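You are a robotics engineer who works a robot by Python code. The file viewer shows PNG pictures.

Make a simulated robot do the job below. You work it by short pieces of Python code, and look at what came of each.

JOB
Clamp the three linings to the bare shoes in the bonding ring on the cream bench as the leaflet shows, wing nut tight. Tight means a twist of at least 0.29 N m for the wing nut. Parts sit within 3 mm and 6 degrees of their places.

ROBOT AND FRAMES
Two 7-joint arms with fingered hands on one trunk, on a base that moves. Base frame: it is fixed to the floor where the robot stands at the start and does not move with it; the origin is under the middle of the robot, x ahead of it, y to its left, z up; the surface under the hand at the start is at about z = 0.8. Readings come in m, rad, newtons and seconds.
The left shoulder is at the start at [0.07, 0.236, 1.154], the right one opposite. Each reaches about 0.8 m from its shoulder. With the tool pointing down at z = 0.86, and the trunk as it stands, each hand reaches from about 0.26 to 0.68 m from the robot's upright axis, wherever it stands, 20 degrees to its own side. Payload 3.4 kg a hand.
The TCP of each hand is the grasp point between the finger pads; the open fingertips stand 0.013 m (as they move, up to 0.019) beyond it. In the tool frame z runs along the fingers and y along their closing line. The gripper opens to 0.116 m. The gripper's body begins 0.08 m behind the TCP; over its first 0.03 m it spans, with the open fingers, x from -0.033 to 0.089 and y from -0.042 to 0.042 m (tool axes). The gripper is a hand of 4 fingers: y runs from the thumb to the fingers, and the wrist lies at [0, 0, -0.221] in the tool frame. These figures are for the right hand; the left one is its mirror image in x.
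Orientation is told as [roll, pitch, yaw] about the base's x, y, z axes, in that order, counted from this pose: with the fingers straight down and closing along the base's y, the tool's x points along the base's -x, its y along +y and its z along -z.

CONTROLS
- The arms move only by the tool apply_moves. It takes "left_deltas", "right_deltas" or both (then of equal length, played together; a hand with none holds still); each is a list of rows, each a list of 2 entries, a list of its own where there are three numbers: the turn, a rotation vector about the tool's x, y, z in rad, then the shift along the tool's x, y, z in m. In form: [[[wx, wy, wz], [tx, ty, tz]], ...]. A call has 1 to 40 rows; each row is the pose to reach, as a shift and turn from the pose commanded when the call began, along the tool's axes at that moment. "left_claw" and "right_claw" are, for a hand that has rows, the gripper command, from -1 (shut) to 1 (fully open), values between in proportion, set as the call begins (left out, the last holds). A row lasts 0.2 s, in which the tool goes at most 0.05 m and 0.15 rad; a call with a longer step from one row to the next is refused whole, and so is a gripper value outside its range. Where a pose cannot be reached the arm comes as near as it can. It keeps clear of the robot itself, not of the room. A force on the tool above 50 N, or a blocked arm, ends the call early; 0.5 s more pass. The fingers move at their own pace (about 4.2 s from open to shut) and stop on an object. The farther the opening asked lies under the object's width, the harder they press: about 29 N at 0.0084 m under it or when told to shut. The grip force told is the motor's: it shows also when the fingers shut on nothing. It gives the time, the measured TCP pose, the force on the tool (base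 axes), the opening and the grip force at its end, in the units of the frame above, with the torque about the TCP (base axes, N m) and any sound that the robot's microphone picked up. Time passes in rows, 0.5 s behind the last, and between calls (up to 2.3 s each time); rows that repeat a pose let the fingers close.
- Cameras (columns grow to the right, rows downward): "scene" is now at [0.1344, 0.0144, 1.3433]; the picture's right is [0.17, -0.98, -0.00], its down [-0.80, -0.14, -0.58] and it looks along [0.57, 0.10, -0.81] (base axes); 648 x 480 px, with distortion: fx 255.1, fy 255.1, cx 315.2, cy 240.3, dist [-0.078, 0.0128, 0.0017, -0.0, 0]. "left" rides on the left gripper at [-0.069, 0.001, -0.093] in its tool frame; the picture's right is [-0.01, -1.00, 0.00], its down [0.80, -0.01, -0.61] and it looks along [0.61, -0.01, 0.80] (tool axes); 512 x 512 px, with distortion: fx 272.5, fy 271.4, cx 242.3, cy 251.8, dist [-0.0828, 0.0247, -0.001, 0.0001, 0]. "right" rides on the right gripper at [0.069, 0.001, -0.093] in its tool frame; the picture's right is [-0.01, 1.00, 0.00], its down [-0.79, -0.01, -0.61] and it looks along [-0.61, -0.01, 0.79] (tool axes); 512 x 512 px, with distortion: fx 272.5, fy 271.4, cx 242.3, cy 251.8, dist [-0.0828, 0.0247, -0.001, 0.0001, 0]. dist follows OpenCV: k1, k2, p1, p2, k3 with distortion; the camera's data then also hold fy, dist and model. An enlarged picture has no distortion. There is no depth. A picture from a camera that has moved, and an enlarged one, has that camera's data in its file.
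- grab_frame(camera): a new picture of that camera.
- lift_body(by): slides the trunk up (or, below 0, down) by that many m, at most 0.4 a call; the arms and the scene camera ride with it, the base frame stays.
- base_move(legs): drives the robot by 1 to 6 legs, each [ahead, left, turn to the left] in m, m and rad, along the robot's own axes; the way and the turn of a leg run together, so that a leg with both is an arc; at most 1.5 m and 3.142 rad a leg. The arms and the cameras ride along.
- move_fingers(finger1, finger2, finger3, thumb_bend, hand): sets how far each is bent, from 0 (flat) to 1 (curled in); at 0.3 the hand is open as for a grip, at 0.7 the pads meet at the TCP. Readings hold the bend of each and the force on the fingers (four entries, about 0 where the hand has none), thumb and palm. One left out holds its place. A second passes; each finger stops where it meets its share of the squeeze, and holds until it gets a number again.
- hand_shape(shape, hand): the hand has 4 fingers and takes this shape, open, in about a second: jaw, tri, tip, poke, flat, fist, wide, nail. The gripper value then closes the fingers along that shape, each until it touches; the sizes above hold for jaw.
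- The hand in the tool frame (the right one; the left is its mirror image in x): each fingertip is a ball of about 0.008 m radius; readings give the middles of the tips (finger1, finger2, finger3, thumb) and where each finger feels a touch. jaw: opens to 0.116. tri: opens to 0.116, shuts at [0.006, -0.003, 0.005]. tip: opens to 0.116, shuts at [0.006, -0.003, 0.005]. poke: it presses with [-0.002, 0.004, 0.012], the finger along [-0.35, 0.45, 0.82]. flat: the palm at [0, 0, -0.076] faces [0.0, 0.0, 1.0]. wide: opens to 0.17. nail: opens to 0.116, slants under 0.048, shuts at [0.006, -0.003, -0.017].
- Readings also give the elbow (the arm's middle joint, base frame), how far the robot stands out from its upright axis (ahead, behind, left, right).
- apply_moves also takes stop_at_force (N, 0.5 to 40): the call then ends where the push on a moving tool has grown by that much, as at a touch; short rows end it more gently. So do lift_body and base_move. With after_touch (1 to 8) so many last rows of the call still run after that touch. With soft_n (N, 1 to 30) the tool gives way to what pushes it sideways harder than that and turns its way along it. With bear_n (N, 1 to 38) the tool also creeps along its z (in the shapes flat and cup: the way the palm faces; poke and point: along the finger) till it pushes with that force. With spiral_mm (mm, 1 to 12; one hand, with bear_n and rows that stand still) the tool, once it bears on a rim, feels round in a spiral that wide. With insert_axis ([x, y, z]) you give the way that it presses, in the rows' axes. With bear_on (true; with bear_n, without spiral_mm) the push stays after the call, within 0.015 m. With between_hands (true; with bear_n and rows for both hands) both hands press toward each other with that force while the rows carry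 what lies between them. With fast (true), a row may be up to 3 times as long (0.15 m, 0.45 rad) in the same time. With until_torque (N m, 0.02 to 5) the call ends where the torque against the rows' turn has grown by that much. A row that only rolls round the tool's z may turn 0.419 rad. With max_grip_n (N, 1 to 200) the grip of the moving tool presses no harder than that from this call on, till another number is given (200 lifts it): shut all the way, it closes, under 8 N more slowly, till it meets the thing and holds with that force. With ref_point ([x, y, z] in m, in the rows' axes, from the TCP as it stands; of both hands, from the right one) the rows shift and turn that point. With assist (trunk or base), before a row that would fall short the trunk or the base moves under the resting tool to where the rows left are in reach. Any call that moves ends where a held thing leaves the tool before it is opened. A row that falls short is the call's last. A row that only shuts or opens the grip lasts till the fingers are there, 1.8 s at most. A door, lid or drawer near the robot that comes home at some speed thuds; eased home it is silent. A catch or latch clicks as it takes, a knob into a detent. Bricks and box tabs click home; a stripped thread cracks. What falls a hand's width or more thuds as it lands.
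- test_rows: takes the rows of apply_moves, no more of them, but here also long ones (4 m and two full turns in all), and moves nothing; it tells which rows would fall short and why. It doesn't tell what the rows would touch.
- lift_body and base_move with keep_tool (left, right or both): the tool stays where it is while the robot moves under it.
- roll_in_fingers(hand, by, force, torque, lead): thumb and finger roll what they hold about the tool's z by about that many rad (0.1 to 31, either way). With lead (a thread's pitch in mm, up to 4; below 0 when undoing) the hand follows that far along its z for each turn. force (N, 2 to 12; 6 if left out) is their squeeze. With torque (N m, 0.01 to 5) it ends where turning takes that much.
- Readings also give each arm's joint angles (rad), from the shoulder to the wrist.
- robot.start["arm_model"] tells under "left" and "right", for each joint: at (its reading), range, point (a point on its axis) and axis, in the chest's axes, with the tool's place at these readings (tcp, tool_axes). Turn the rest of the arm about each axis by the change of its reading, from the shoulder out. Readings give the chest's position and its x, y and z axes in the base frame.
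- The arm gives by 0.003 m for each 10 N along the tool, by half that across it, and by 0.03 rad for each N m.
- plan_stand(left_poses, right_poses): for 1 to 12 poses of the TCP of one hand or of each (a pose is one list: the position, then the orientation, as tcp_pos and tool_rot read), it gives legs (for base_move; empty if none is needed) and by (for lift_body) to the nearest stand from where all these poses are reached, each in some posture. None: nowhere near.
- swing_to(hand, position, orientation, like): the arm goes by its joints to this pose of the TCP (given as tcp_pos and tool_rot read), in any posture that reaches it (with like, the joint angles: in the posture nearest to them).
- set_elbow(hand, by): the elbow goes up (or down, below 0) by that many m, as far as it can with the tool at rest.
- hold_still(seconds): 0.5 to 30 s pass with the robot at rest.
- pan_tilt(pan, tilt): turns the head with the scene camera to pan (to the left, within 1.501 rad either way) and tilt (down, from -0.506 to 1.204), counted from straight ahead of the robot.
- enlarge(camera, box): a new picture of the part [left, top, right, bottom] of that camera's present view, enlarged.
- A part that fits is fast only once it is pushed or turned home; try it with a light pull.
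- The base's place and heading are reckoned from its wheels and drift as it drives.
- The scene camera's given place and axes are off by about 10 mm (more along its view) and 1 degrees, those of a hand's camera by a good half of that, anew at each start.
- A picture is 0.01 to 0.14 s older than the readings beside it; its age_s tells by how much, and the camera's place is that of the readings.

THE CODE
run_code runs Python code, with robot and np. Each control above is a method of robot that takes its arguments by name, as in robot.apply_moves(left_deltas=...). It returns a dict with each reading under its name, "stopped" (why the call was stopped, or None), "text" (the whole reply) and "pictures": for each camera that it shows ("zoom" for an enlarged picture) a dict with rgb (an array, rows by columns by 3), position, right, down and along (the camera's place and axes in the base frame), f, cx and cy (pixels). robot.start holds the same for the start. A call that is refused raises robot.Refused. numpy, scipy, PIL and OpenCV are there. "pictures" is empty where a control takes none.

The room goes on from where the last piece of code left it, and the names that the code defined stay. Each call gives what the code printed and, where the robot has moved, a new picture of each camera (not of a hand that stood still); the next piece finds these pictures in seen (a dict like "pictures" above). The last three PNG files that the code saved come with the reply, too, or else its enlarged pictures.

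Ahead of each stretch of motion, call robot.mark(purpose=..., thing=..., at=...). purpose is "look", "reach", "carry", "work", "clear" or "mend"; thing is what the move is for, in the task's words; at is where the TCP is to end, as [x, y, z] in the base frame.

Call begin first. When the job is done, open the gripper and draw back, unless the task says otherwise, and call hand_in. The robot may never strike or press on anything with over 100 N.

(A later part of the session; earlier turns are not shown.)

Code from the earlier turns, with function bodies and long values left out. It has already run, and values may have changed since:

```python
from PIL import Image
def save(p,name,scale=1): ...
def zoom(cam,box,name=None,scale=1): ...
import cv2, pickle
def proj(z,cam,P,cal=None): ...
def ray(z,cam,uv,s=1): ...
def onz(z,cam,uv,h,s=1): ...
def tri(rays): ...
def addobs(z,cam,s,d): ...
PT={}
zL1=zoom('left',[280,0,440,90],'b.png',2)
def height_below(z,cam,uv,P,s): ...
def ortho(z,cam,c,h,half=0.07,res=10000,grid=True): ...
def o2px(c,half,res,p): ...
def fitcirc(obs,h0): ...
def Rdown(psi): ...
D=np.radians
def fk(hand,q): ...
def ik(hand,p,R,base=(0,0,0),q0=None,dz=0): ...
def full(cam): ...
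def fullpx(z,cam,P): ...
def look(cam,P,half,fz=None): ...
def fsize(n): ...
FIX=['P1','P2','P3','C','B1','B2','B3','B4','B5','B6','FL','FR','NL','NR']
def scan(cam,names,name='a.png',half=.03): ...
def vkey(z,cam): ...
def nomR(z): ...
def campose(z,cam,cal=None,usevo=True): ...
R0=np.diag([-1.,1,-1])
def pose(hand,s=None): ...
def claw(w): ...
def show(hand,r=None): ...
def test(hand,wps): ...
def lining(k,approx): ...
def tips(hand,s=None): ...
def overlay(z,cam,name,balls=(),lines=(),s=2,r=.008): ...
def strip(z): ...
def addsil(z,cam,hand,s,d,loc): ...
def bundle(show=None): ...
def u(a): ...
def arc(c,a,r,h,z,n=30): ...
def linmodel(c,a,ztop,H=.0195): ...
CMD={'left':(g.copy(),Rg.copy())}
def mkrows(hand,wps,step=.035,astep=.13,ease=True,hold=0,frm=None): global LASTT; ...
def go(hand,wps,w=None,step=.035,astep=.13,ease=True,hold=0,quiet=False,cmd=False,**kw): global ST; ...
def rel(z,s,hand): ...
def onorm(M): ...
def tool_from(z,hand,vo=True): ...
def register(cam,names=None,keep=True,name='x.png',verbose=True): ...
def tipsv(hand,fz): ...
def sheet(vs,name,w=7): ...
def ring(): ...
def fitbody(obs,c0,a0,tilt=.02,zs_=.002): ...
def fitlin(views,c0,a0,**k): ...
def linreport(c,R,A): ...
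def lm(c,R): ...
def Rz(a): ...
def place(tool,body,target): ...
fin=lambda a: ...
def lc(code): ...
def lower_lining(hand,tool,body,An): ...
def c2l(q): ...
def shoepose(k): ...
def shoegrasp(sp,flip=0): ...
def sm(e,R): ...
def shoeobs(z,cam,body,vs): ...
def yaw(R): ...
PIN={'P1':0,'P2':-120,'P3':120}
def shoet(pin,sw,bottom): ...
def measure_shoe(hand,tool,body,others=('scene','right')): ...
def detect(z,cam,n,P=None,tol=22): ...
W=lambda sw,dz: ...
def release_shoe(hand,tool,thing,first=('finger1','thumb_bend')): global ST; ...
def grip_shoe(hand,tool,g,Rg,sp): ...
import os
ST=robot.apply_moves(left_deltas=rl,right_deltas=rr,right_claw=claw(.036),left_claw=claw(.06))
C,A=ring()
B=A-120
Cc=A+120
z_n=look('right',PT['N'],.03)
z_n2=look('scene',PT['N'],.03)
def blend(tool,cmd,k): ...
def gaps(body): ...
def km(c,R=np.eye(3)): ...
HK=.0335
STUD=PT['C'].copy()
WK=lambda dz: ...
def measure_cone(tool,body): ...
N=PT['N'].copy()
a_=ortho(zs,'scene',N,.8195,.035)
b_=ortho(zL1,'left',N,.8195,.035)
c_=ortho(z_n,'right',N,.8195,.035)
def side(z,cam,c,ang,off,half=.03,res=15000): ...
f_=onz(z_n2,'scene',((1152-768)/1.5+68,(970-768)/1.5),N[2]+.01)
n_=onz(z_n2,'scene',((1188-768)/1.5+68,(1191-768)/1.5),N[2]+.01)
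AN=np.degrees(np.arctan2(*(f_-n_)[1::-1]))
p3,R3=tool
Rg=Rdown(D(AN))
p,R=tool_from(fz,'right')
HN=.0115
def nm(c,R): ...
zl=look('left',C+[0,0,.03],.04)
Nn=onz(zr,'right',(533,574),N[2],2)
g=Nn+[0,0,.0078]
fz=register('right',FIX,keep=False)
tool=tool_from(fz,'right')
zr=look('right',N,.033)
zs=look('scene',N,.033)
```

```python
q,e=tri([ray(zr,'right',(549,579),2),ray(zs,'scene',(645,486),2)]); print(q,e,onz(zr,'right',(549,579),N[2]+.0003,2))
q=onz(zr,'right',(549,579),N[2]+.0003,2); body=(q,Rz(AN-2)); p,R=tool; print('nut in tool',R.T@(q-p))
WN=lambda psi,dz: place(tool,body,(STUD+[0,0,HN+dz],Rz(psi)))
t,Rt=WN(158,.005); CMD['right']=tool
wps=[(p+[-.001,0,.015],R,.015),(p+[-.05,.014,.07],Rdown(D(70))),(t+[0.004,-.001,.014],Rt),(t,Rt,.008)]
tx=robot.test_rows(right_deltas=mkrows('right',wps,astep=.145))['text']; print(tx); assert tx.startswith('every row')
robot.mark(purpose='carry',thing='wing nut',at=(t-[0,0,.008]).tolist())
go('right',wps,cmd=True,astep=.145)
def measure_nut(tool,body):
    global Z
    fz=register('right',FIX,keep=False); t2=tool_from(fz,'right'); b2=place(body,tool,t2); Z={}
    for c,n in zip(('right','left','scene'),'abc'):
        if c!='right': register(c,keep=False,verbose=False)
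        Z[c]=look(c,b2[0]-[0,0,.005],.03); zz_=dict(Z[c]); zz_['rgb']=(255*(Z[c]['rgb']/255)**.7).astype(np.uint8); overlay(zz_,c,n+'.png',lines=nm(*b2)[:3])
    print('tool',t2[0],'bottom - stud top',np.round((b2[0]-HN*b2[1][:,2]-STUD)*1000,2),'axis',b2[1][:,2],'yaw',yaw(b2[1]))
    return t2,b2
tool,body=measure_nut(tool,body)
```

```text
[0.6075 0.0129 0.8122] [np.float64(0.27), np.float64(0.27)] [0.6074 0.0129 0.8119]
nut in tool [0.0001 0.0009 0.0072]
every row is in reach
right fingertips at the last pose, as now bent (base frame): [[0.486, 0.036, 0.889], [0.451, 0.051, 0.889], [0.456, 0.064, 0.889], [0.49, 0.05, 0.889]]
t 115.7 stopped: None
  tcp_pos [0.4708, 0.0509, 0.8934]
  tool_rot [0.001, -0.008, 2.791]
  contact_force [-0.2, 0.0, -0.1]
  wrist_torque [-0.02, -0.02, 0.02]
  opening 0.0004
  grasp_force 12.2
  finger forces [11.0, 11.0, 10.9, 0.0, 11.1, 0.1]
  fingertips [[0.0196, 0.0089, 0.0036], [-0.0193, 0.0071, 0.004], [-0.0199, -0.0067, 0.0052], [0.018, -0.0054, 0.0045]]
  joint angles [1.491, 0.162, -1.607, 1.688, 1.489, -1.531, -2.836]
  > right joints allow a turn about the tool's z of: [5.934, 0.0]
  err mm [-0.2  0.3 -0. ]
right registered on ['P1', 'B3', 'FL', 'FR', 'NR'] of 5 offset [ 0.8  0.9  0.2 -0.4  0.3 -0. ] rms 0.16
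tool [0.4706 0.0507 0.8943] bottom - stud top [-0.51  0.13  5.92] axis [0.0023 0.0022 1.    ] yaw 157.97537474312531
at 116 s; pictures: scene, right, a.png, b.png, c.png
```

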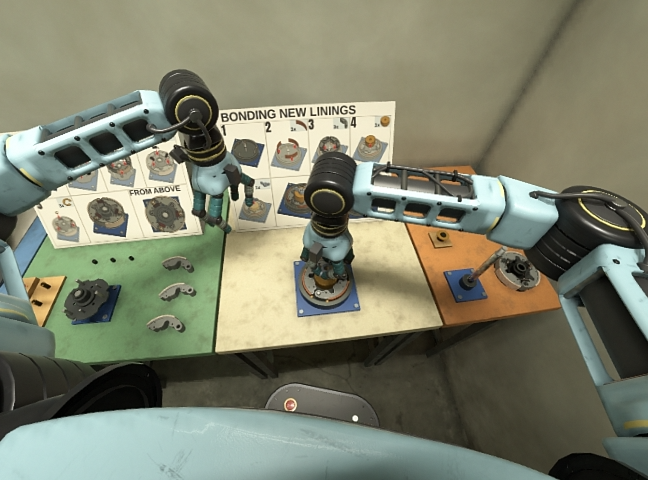

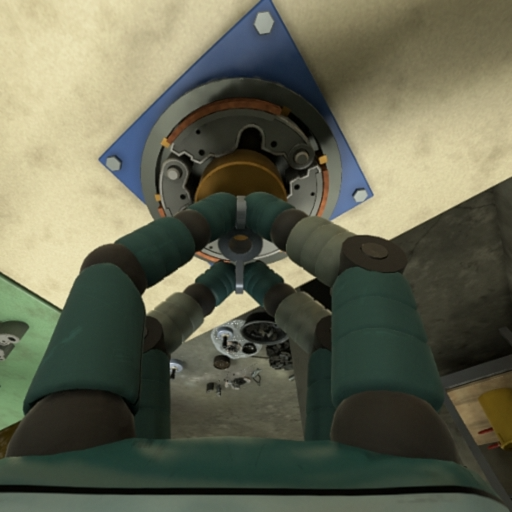

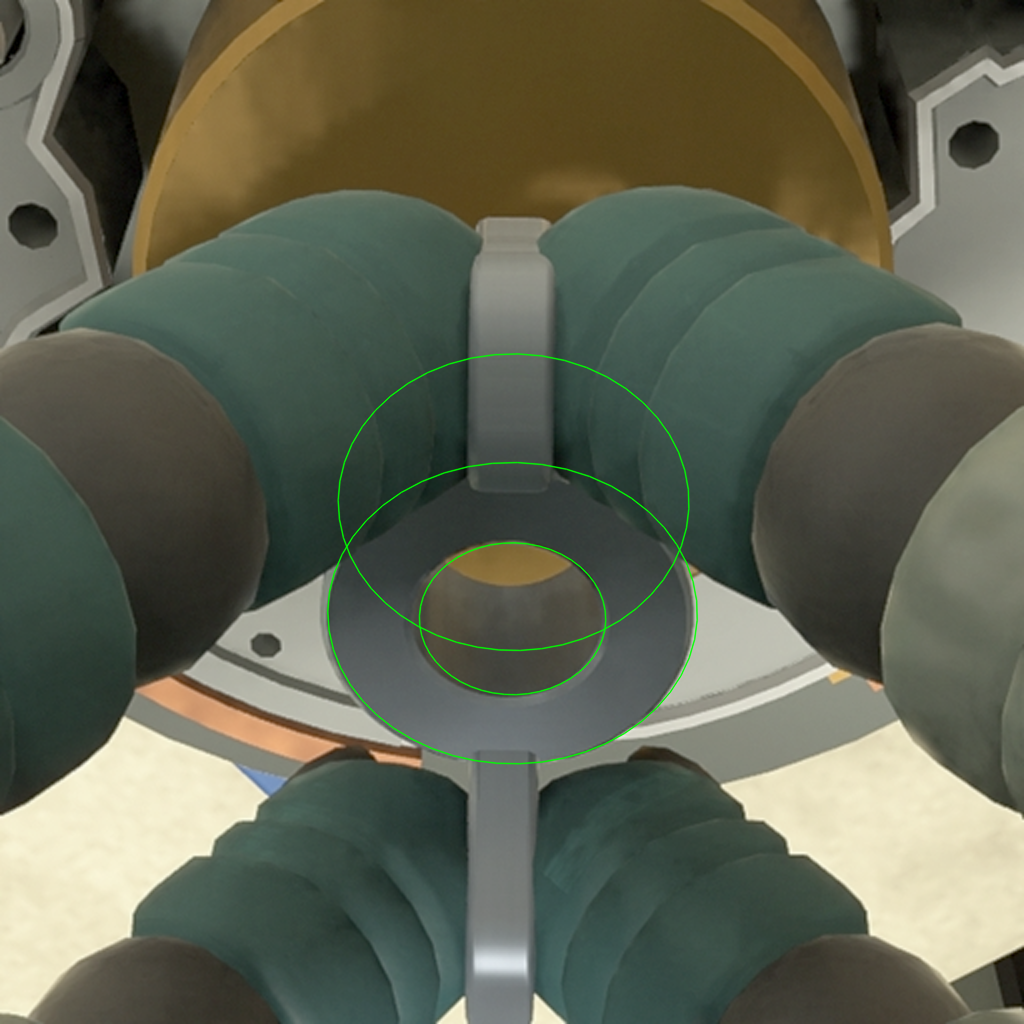

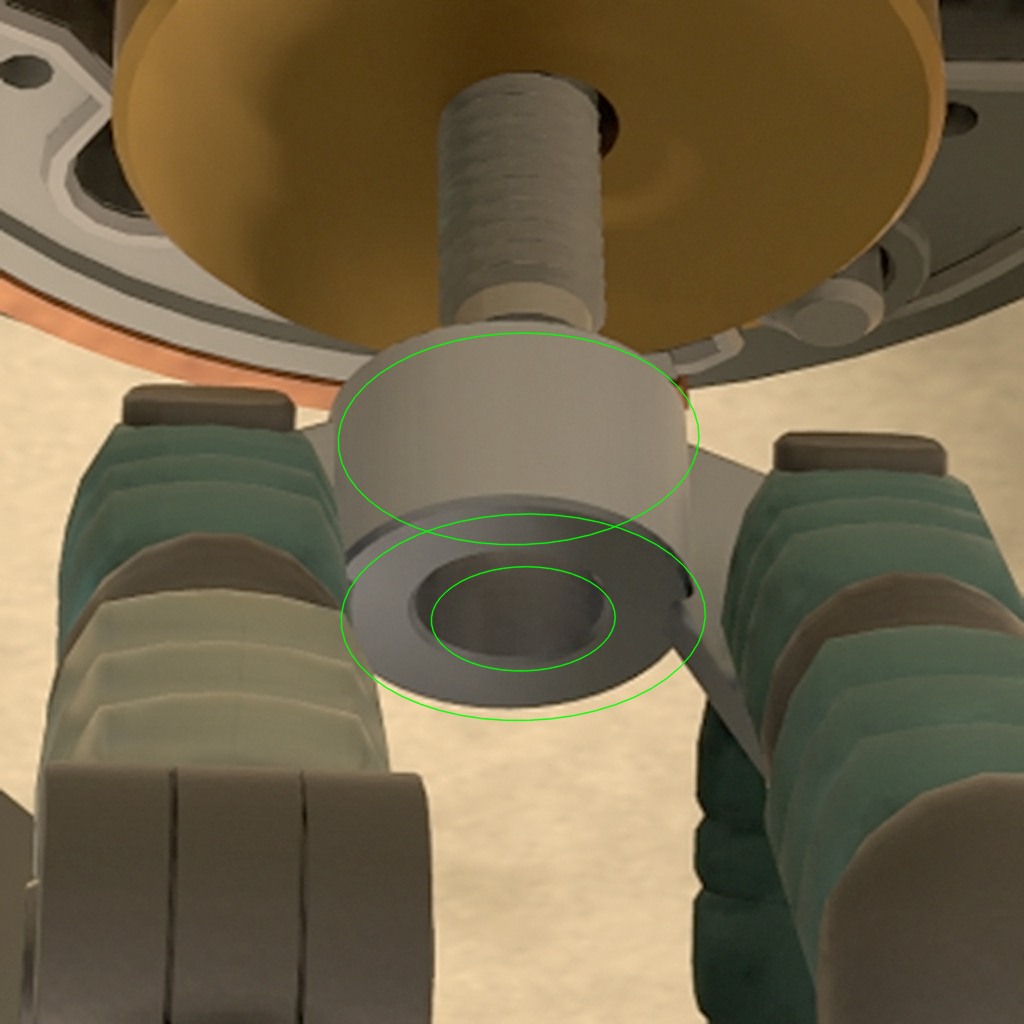

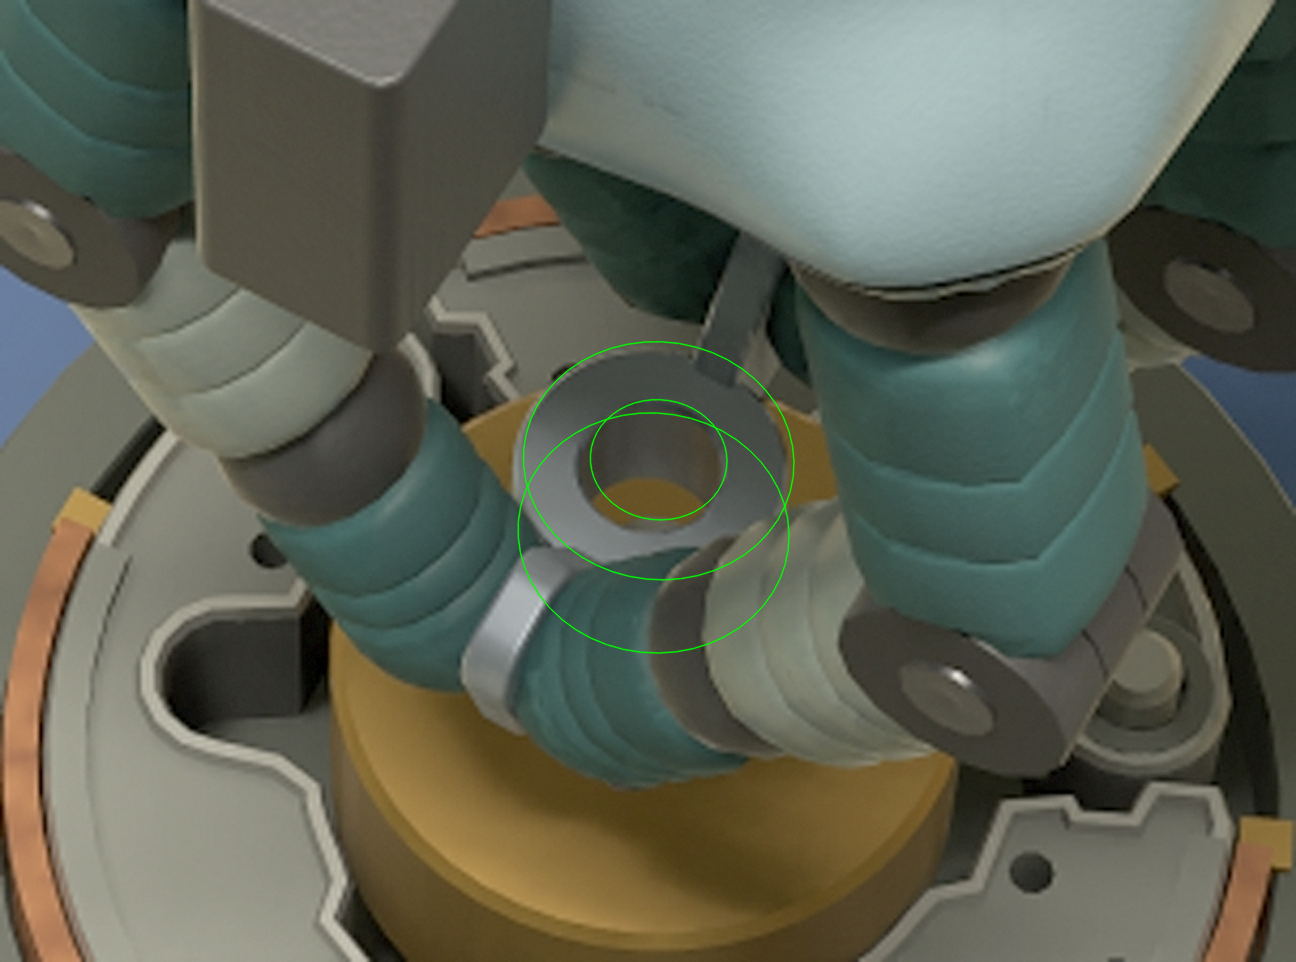

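```python
q,e=tri([ray(Z['right'],'right',(508,619),2),ray(Z['left'],'left',(511,607),2),ray(Z['scene'],'scene',(651,470),2)]); print((q-STUD)*1000,e)
body=(q,body[1]); print('nut in tool',tool[1].T@(q-tool[0]))
CMD['right']=blend(tool,CMD['right'],.2)
go('right',[WN(158,.002)+(.0016,),WN(158,-.007)],step=.0011,cmd=True,ease=False,stop_at_force=3)
tool,body=measure_nut(tool,body)
```

```text
[-1.0161  0.5348 16.6543] [np.float64(0.15), np.float64(0.14), np.float64(0.09)]
nut in tool [-0.0005  0.0008  0.008 ]
t 118.3 stopped: None
  tcp_pos [0.4721, 0.0493, 0.8818]
  tool_rot [0.002, -0.008, 2.792]
  contact_force [-0.5, 1.5, -0.3]
  wrist_torque [0.04, -0.01, 0.0]
  opening 0.0
  grasp_force 12.1
  finger forces [9.8, 11.8, 12.0, 0.0, 10.1, 0.0]
  fingertips [[0.0196, 0.0089, 0.0036], [-0.0193, 0.0071, 0.004], [-0.0197, -0.0072, 0.0045], [0.018, -0.0054, 0.0045]]
  joint angles [1.471, 0.166, -1.623, 1.682, 1.468, -1.511, -2.841]
  > right joints allow a turn about the tool's z of: [5.934, 0.0]
  err mm [ 0.5 -0.9 -0.4]
right registered on ['P1', 'B3', 'FL', 'FR', 'NR'] of 5 offset [ 0.3  0.6 -0.9 -0.   0.8  0.2] rms 0.3
tool [0.4718 0.0492 0.8827] bottom - stud top [ 0.17 -1.01 -6.43] axis [0.0031 0.0011 1.    ] yaw 157.9116301911483
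at 118 s; pictures: scene, right, a.png, b.png, c.png
```

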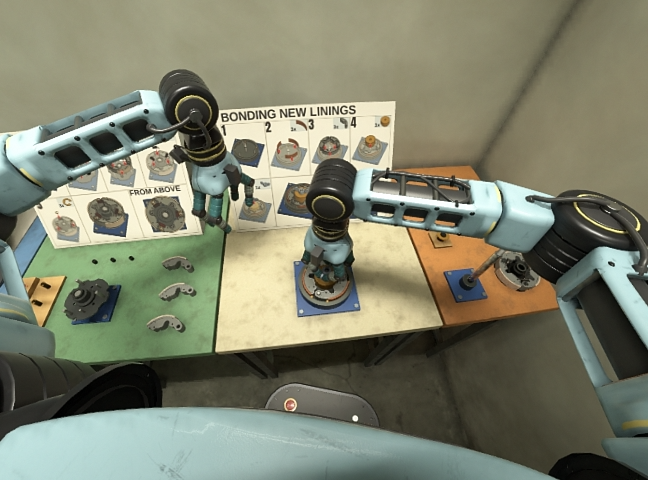

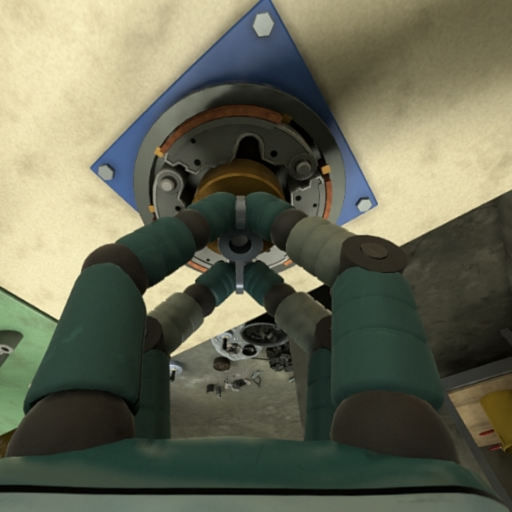

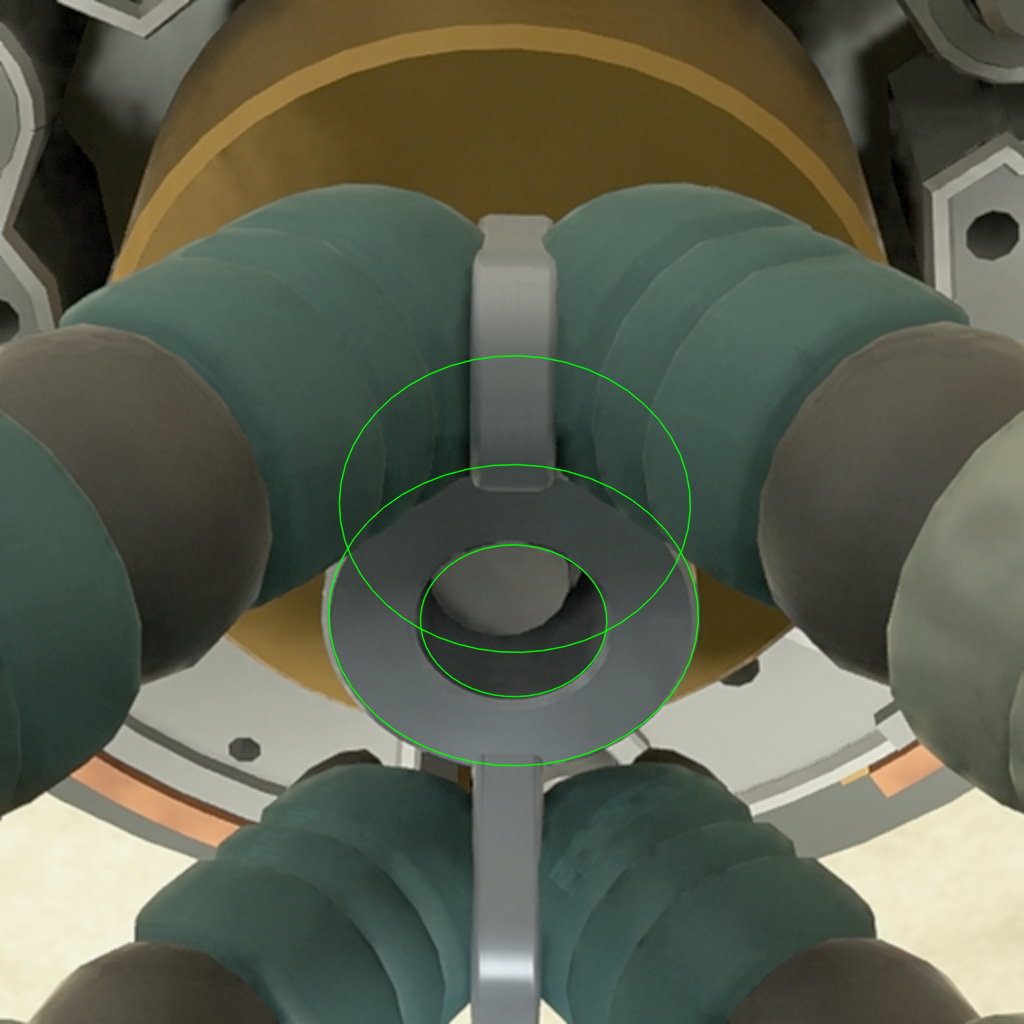

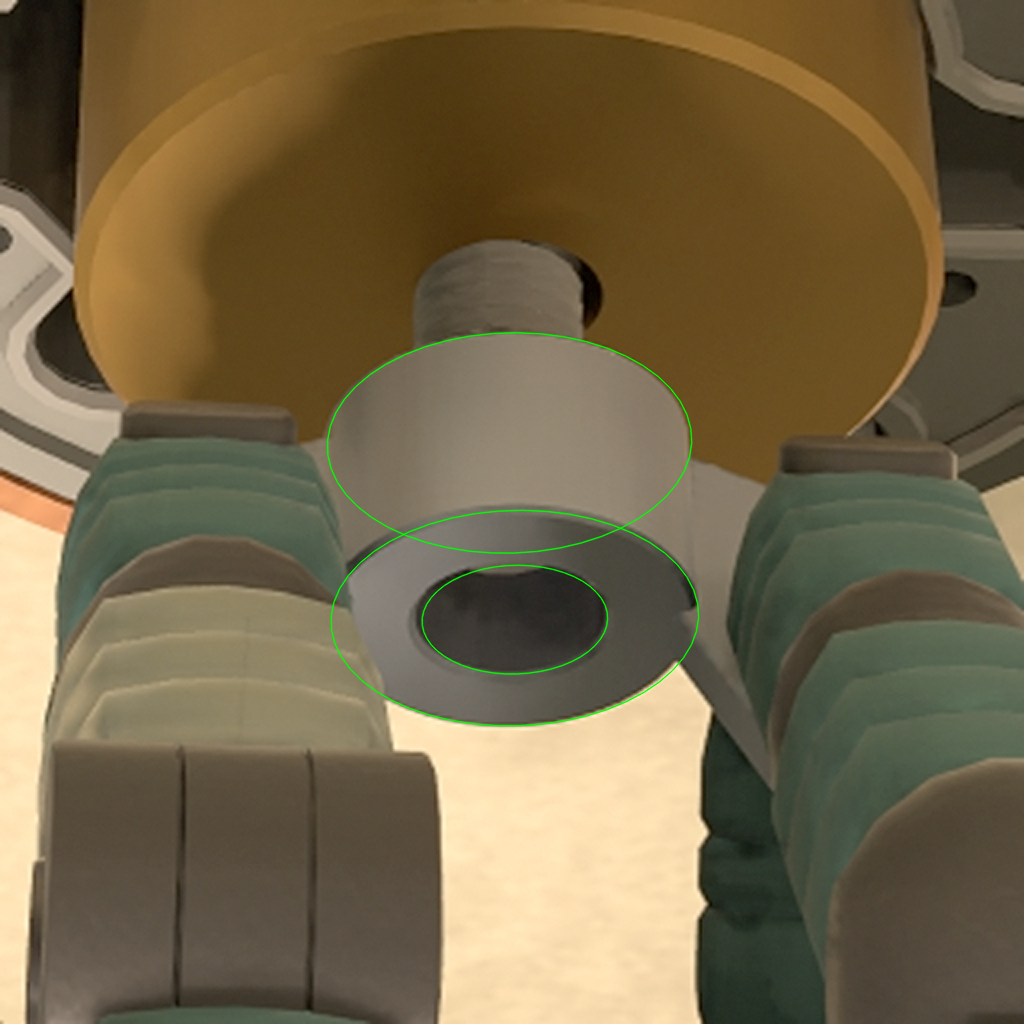

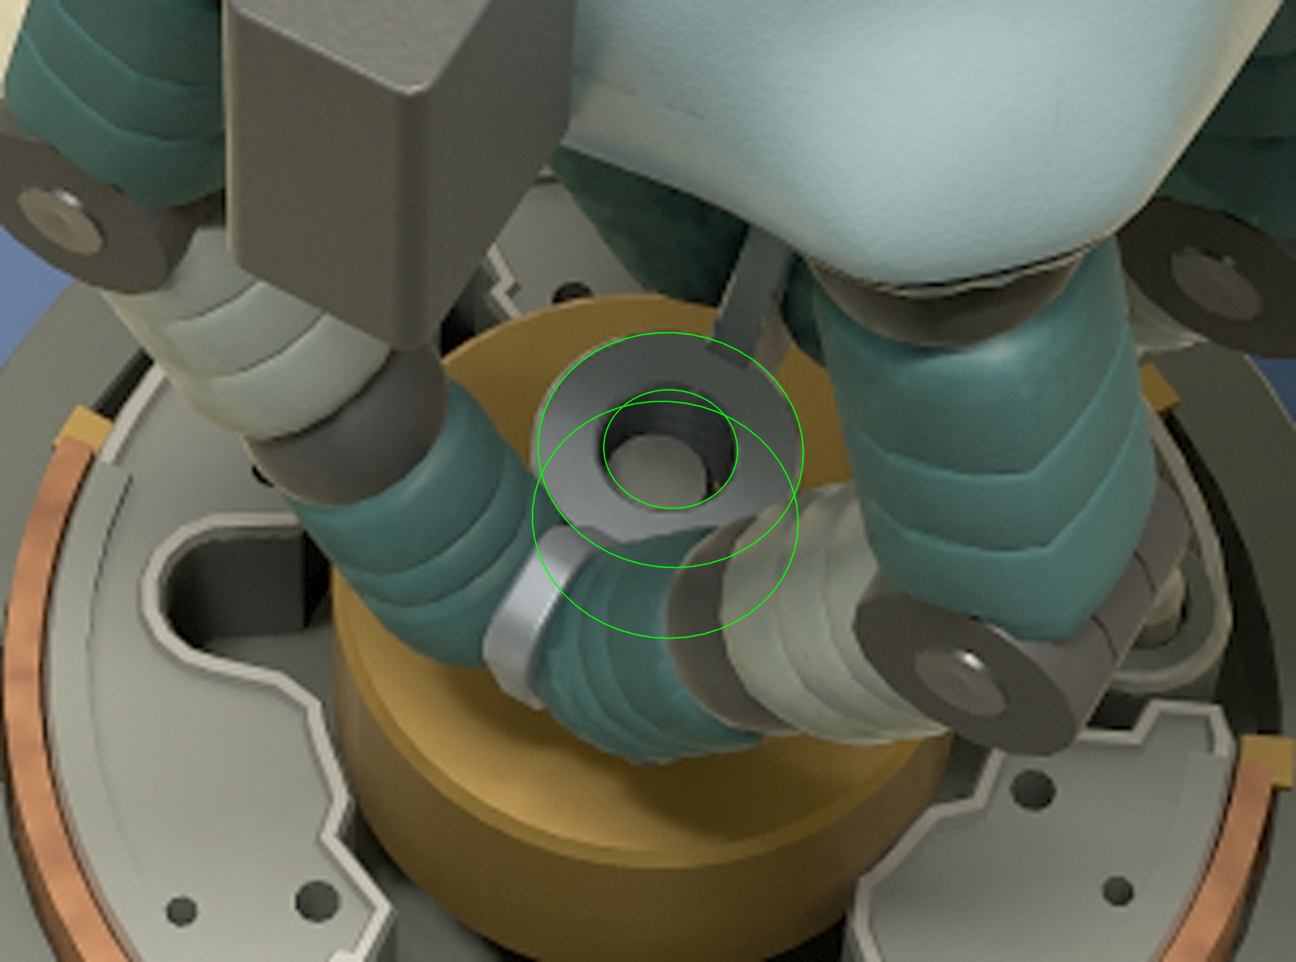

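```python
CMD['right']=blend(tool,CMD['right'],.1)
go('right',[WN(158,-.0073)+(.0015,),WN(158,-.015)],step=.0009,cmd=True,ease=False,stop_at_force=3)
tool,body=measure_nut(tool,body); os.remove('a.png')
```

```text
t 120.2 stopped: stopped in row 7 (right hand): the force on the tool changed by as much as was asked; the commanded pose now lies on the row's line, as far along as the tool got
  tcp_pos [0.4715, 0.0506, 0.8783]
  tool_rot [-0.008, -0.004, 2.793]
  contact_force [1.1, -3.1, -0.2]
  wrist_torque [-0.01, -0.02, -0.02]
  opening 0.0
  grasp_force 12.2
  finger forces [10.9, 12.8, 11.6, 0.0, 9.9, 0.1]
  fingertips [[0.0183, 0.0088, 0.0046], [-0.0191, 0.0086, 0.005], [-0.0197, -0.0072, 0.0045], [0.018, -0.0054, 0.0045]]
  joint angles [1.464, 0.168, -1.627, 1.688, 1.456, -1.501, -2.836]
  > right joints allow a turn about the tool's z of: [5.934, 0.0]
  > stopped in row 7 (right hand): the force on the tool changed by as much as was asked; the commanded pose now lies on the row's line, as far along as the tool got
  err mm [-0.1  0.4  4.1]
right registered on ['P1', 'B3', 'FL', 'FR', 'NR'] of 6 offset [ 0.7  0.3 -0.6  0.1  0.7  0. ] rms 0.2
tool [0.4716 0.0501 0.8793] bottom - stud top [ 0.1   0.06 -9.84] axis [-0.0029 -0.0071  1.    ] yaw 157.91118817169254
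at 120 s; pictures: scene, right, b.png, c.png
```

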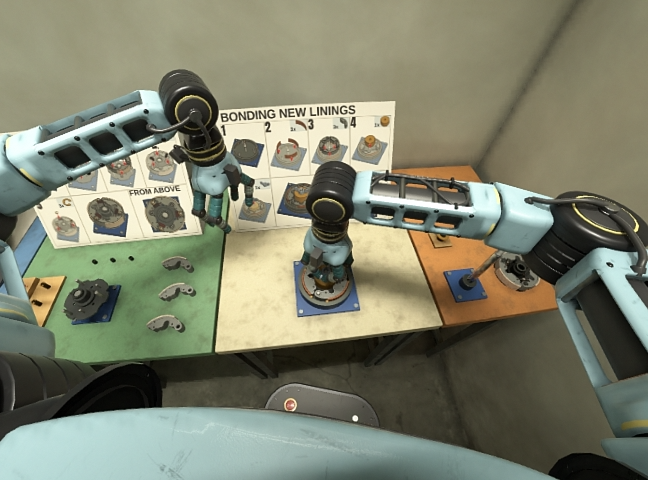

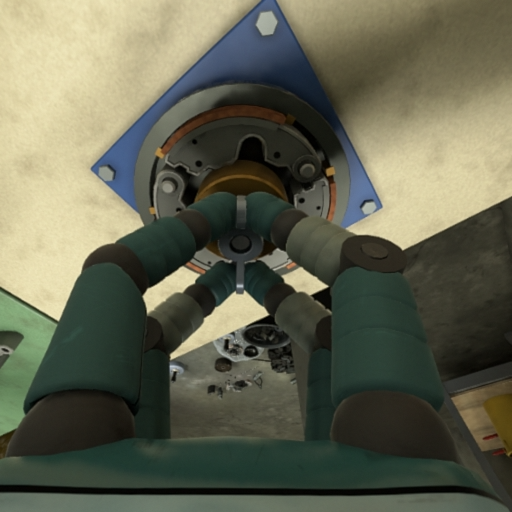

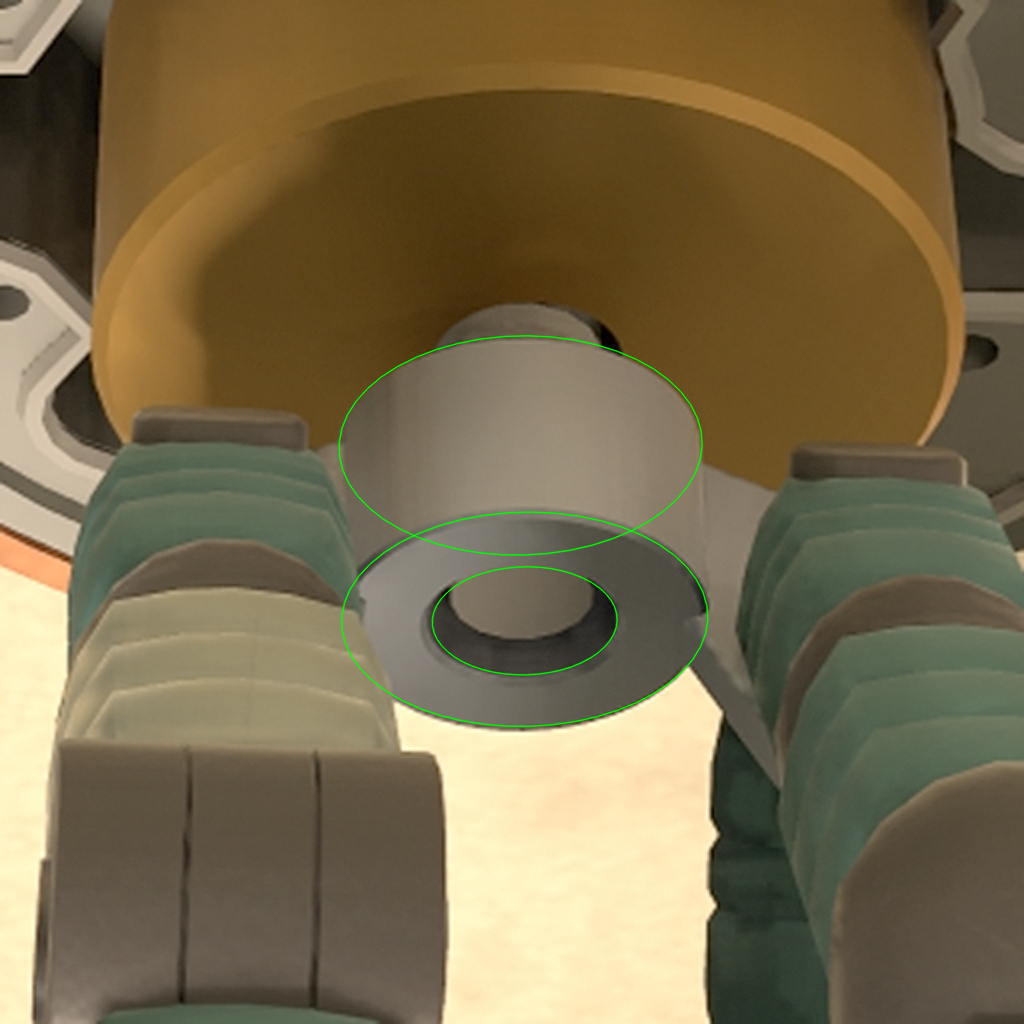

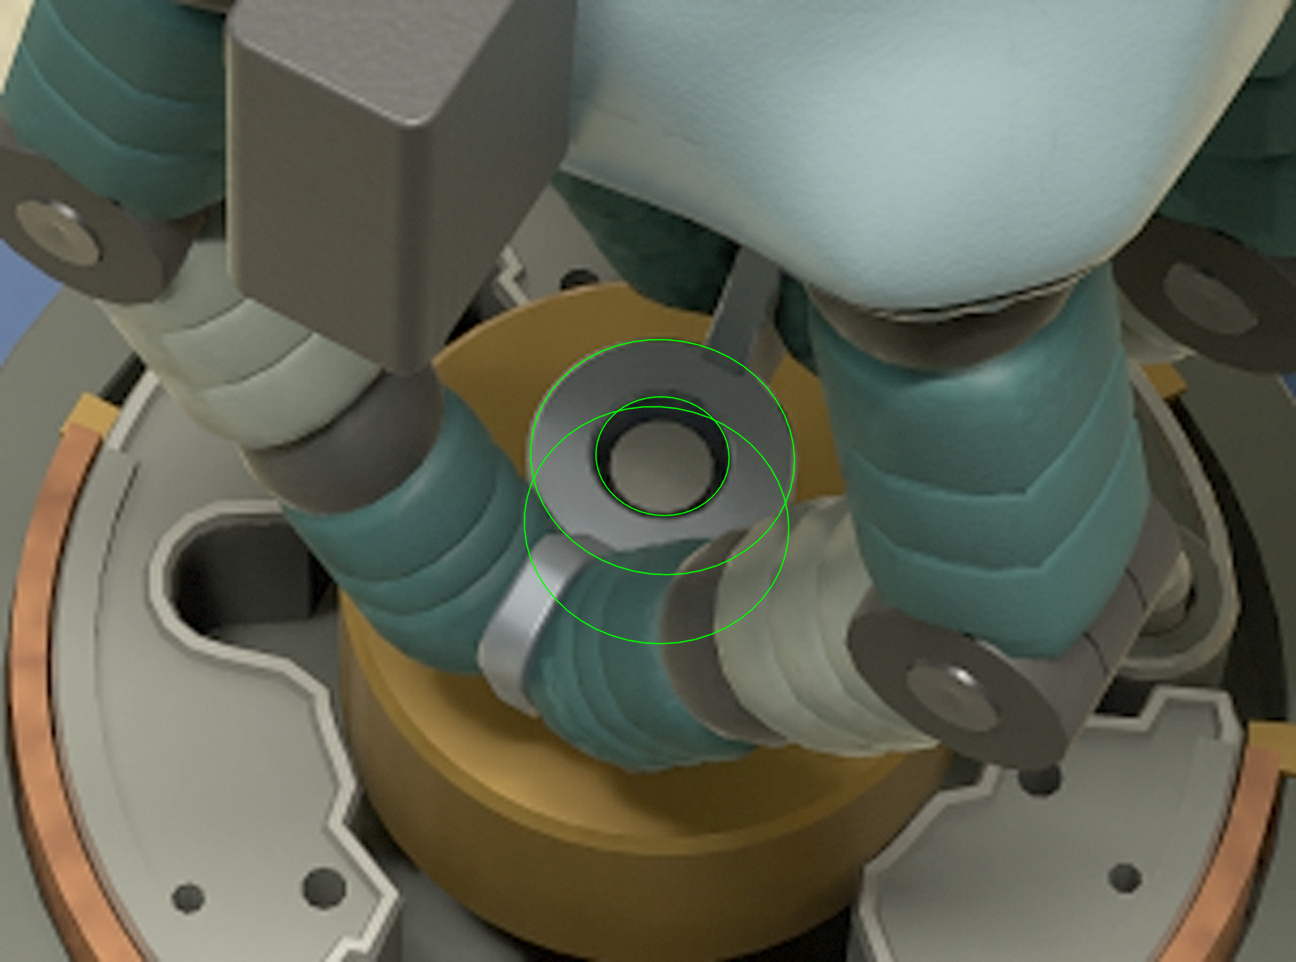

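```python
def turnrows(total,step=.36,shift=(0,0,0)):
    n=int(np.ceil(abs(total)/step))+1; w=np.ones(n); w[[0,-1]]=.5; th=np.cumsum(w)/w.sum()*total
    return [[[0,0,float(t)],[float(s) for s in shift]] for t in th]
ref=tool[1].T@(body[0]-tool[0]); print(ref)
sh=tool[1].T@np.array([.00015,-.00045,0])
robot.mark(purpose='work',thing='wing nut',at=(tool[0]-[0,0,.0014]).tolist())
try:
    ST=robot.apply_moves(right_deltas=turnrows(5.72,shift=sh),ref_point=ref.tolist(),bear_n=2.5,until_torque=.25)
    show('right'); tool,body=measure_nut(tool,body)
except robot.Refused as e: print('refused',e)
```

```text
[-0.0005  0.0008  0.008 ]
t 124.2 stopped: None
  tcp_pos [0.4707, 0.051, 0.8773]
  tool_rot [-0.009, 0.003, -2.925]
  contact_force [1.3, -1.9, 1.5]
  wrist_torque [-0.02, 0.03, 0.04]
  opening 0.0013
  grasp_force 12.3
  finger forces [10.3, 13.1, 11.0, 0.0, 10.9, 0.1]
  fingertips [[0.0194, 0.0077, 0.0046], [-0.0191, 0.0086, 0.005], [-0.0197, -0.0072, 0.0045], [0.018, -0.0054, 0.0045]]
  joint angles [0.962, 0.073, -1.154, 1.686, 0.963, -1.927, 2.716]
  > right joints allow a turn about the tool's z of: [0.349, -5.76]
right registered on ['C', 'B1', 'B6', 'FL', 'FR'] of 5 offset [ 1.1  0.6 -0.3 -0.3  1.3 -1. ] rms 0.35
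tool [0.4711 0.0506 0.8775] bottom - stud top [  0.02   0.22 -11.69] axis [-0.0063 -0.0095  0.9999] yaw -169.59539346151632
at 124 s; pictures: scene, right, a.png, b.png, c.png
```

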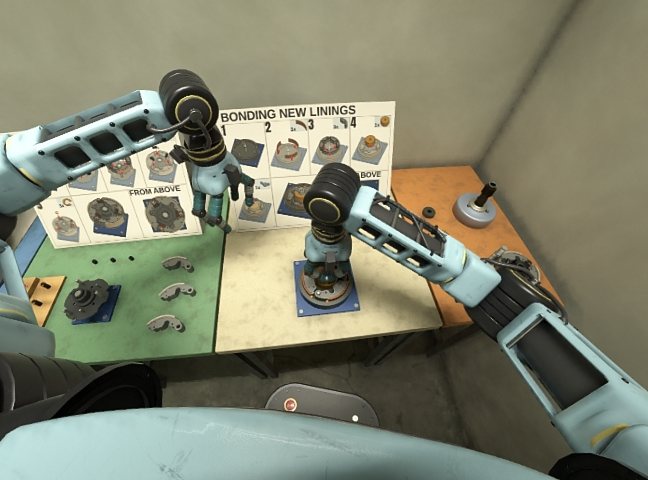

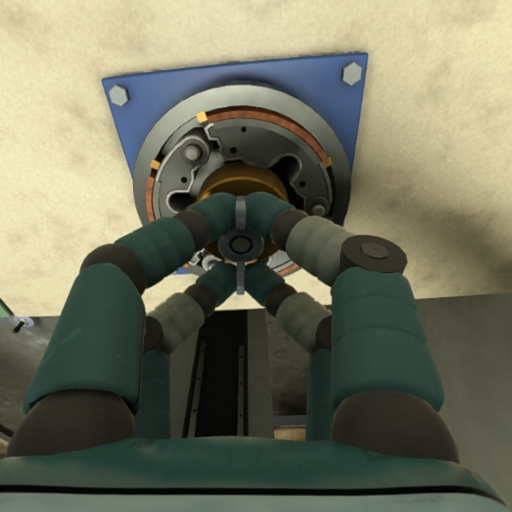

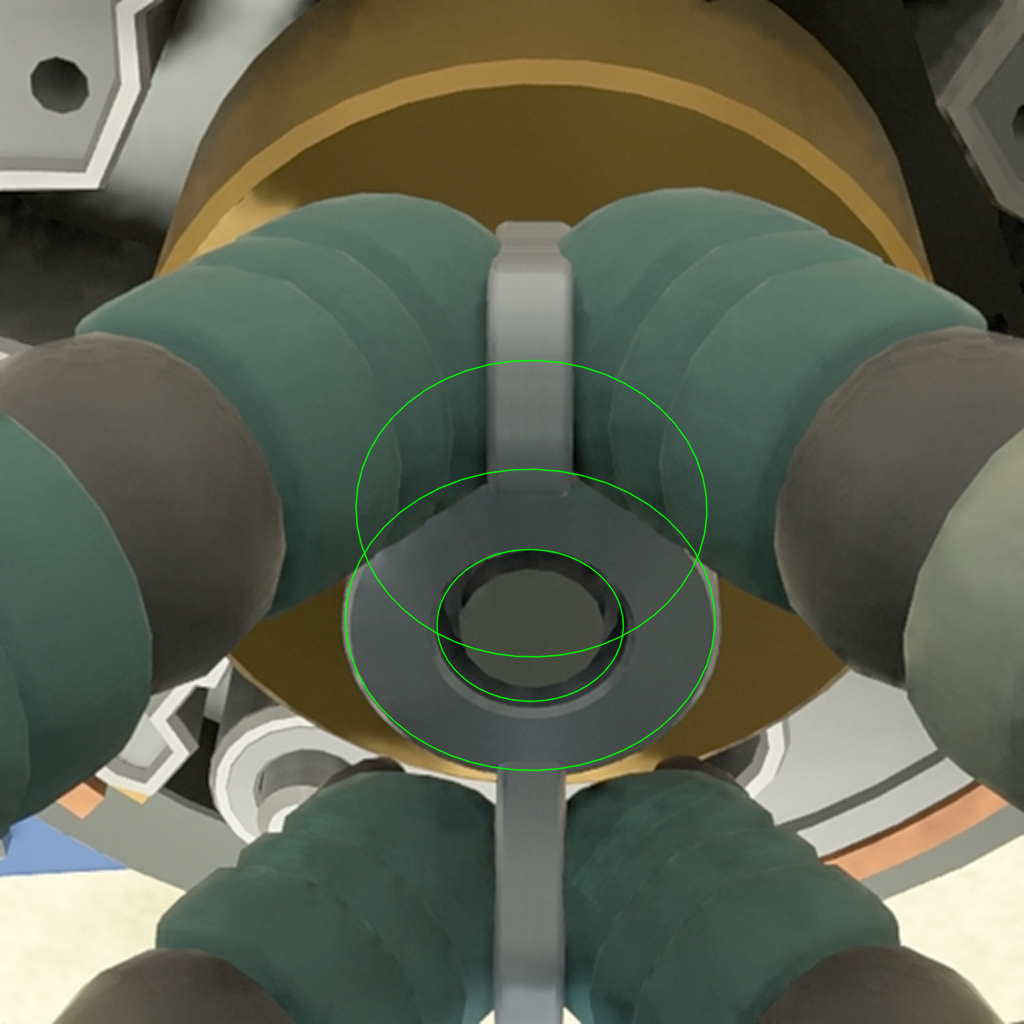

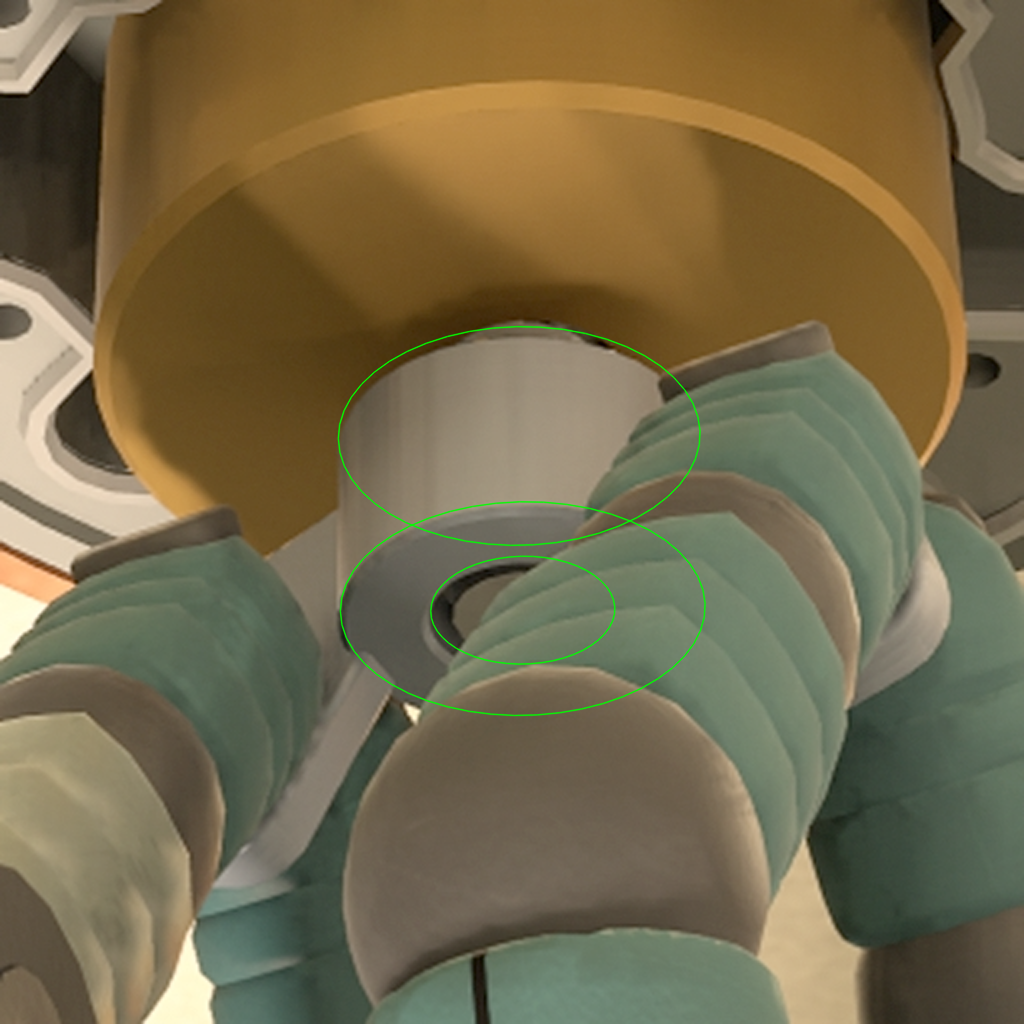

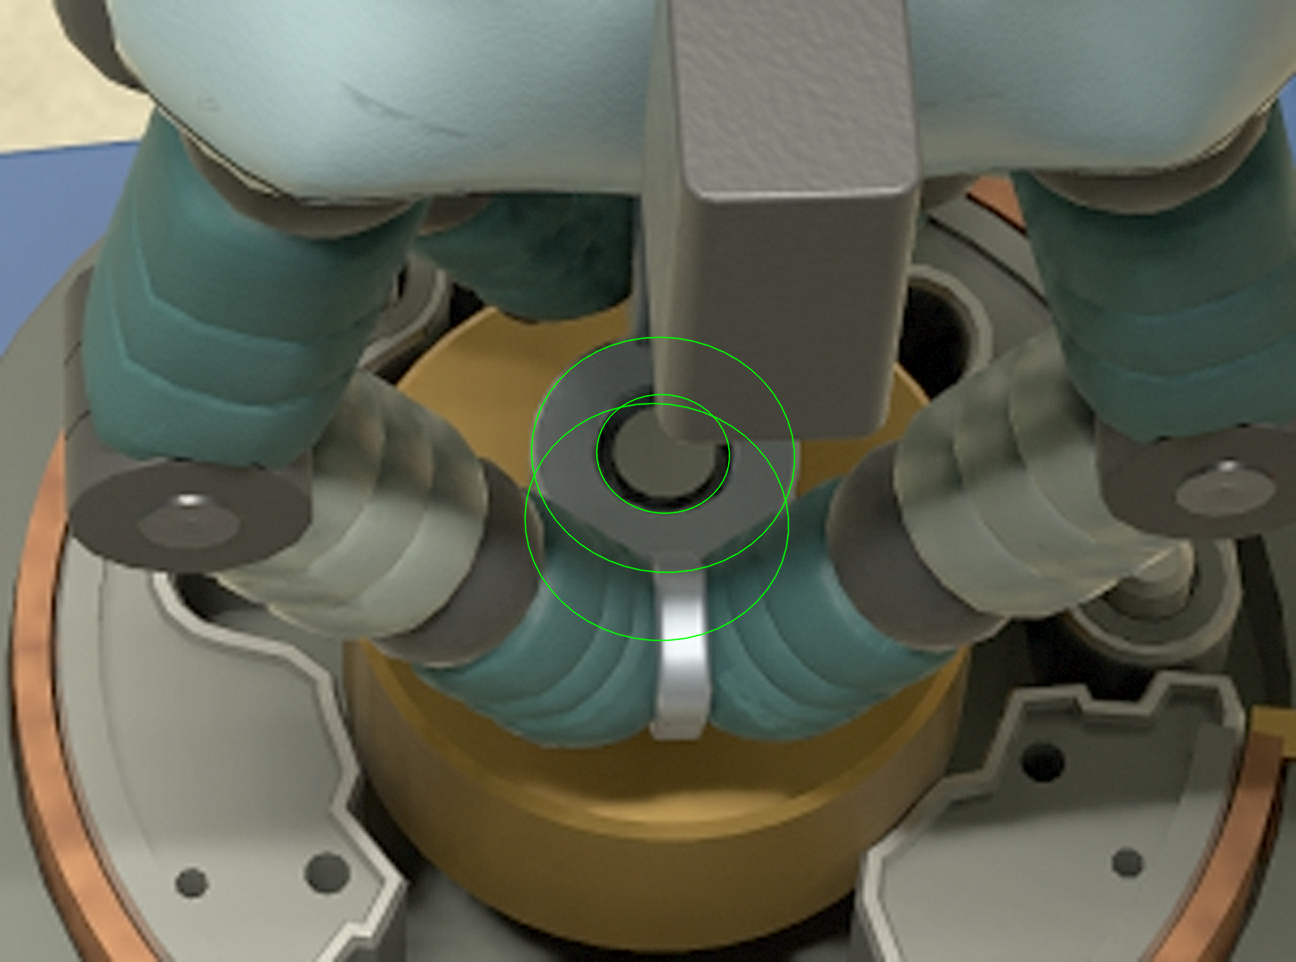

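```python
print(ST['right_elbow'])
def nut_top():
    register('left',keep=False,verbose=False); return look('left',STUD-[0,0,.008],.03)
def rewind(tool,ntop,back):
    global ST
    psi=yaw(tool[1]@R0); tg=(np.r_[STUD[:2],ntop+.0085],Rdown(D(psi)))
    F=np.array(ST['right_contact_force']); CMD['right']=(tool[0]-F*[.00015,.00015,.0003],tool[1])
    go('right',[CMD['right']],w=.047,cmd=True,quiet=True); print('open',ST['right_opening'],ST['time'],ST['stopped']); assert ST['right_opening']>.043
    fz=register('right',FIX,keep=False,verbose=False); t2=tool_from(fz,'right'); t2=blend(t2,pose('right'),.3); print('tool off mm',np.round((t2[0]-tg[0])*1000,1),t2[1][:,2])
    rows=turnrows(-back,step=.4,shift=t2[1].T@(tg[0]-t2[0]))
    ST=robot.apply_moves(right_deltas=rows,until_torque=.15); show('right'); print(ST['right_elbow'])
    fz=register('right',FIX,keep=False,verbose=False); return tool_from(fz,'right')
ntop=STUD[2]+.0003
robot.mark(purpose='work',thing='wing nut',at=[STUD[0],STUD[1],ntop+.007])
tool=rewind(tool,ntop,5.72); print(tool[0]-STUD)
save(look('right',STUD,.04),'a.png',1.5); save(nut_top(),'b.png',1.5)
if not ST['stopped']:
    CMD['right']=tool; go('right',[tool],w=0,cmd=True,max_grip_n=12); print(ST.get('right_touch'))
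    save(look('right',STUD,.04),'c.png',1.5)
```

```text
[0.387, -0.2312, 1.0039]
open 0.047 125.4 None
tool off mm [ 0.3  0.8 -1.5] [-0.0011  0.007  -1.    ]
t 129.1 stopped: None
  tcp_pos [0.4697, 0.0502, 0.8787]
  tool_rot [-0.002, -0.006, 2.795]
  contact_force [0.6, 0.3, -0.2]
  wrist_torque [-0.05, -0.01, -0.01]
  opening 0.0473
  grasp_force 0.2
  finger forces [0.0, 0.1, 0.0, 0.0, 0.1, 0.0]
  fingertips [[0.0184, 0.0316, 0.0038], [-0.0188, 0.0313, 0.0049], [-0.0188, -0.0321, 0.0054], [0.0172, -0.0312, 0.0044]]
  joint angles [1.435, 0.166, -1.6, 1.684, 1.433, -1.531, -2.841]
  > right joints allow a turn about the tool's z of: [5.934, -0.175]
[0.4255, -0.2551, 1.1168]
[0.0001 0.0002 0.0092]
t 131.9 stopped: None
  tcp_pos [0.4701, 0.0523, 0.8784]
  tool_rot [-0.004, -0.006, 2.793]
  contact_force [-0.3, 3.3, 0.3]
  wrist_torque [0.01, 0.02, 0.03]
  opening 0.0144
  grasp_force 12.1
  finger forces [2.7, 7.5, 9.1, 0.0, 4.5, 0.0]
  fingertips [[0.0183, 0.004, -0.0006], [-0.0186, 0.0145, 0.0035], [-0.0191, -0.0009, 0.0022], [0.0177, -0.013, 0.0036]]
  joint angles [1.435, 0.166, -1.6, 1.686, 1.433, -1.529, -2.84]
  > right joints allow a turn about the tool's z of: [5.934, -0.175]
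  err mm [-0.7  2.5 -0.5]
[[0.0169, -0.0019, 0.0009], [-0.0196, 0.0103, 0.0036], [-0.0172, 0.0056, 0.0023], [0.0202, -0.0067, 0.003]]
at 132 s; pictures: scene, right, a.png, b.png, c.png
```

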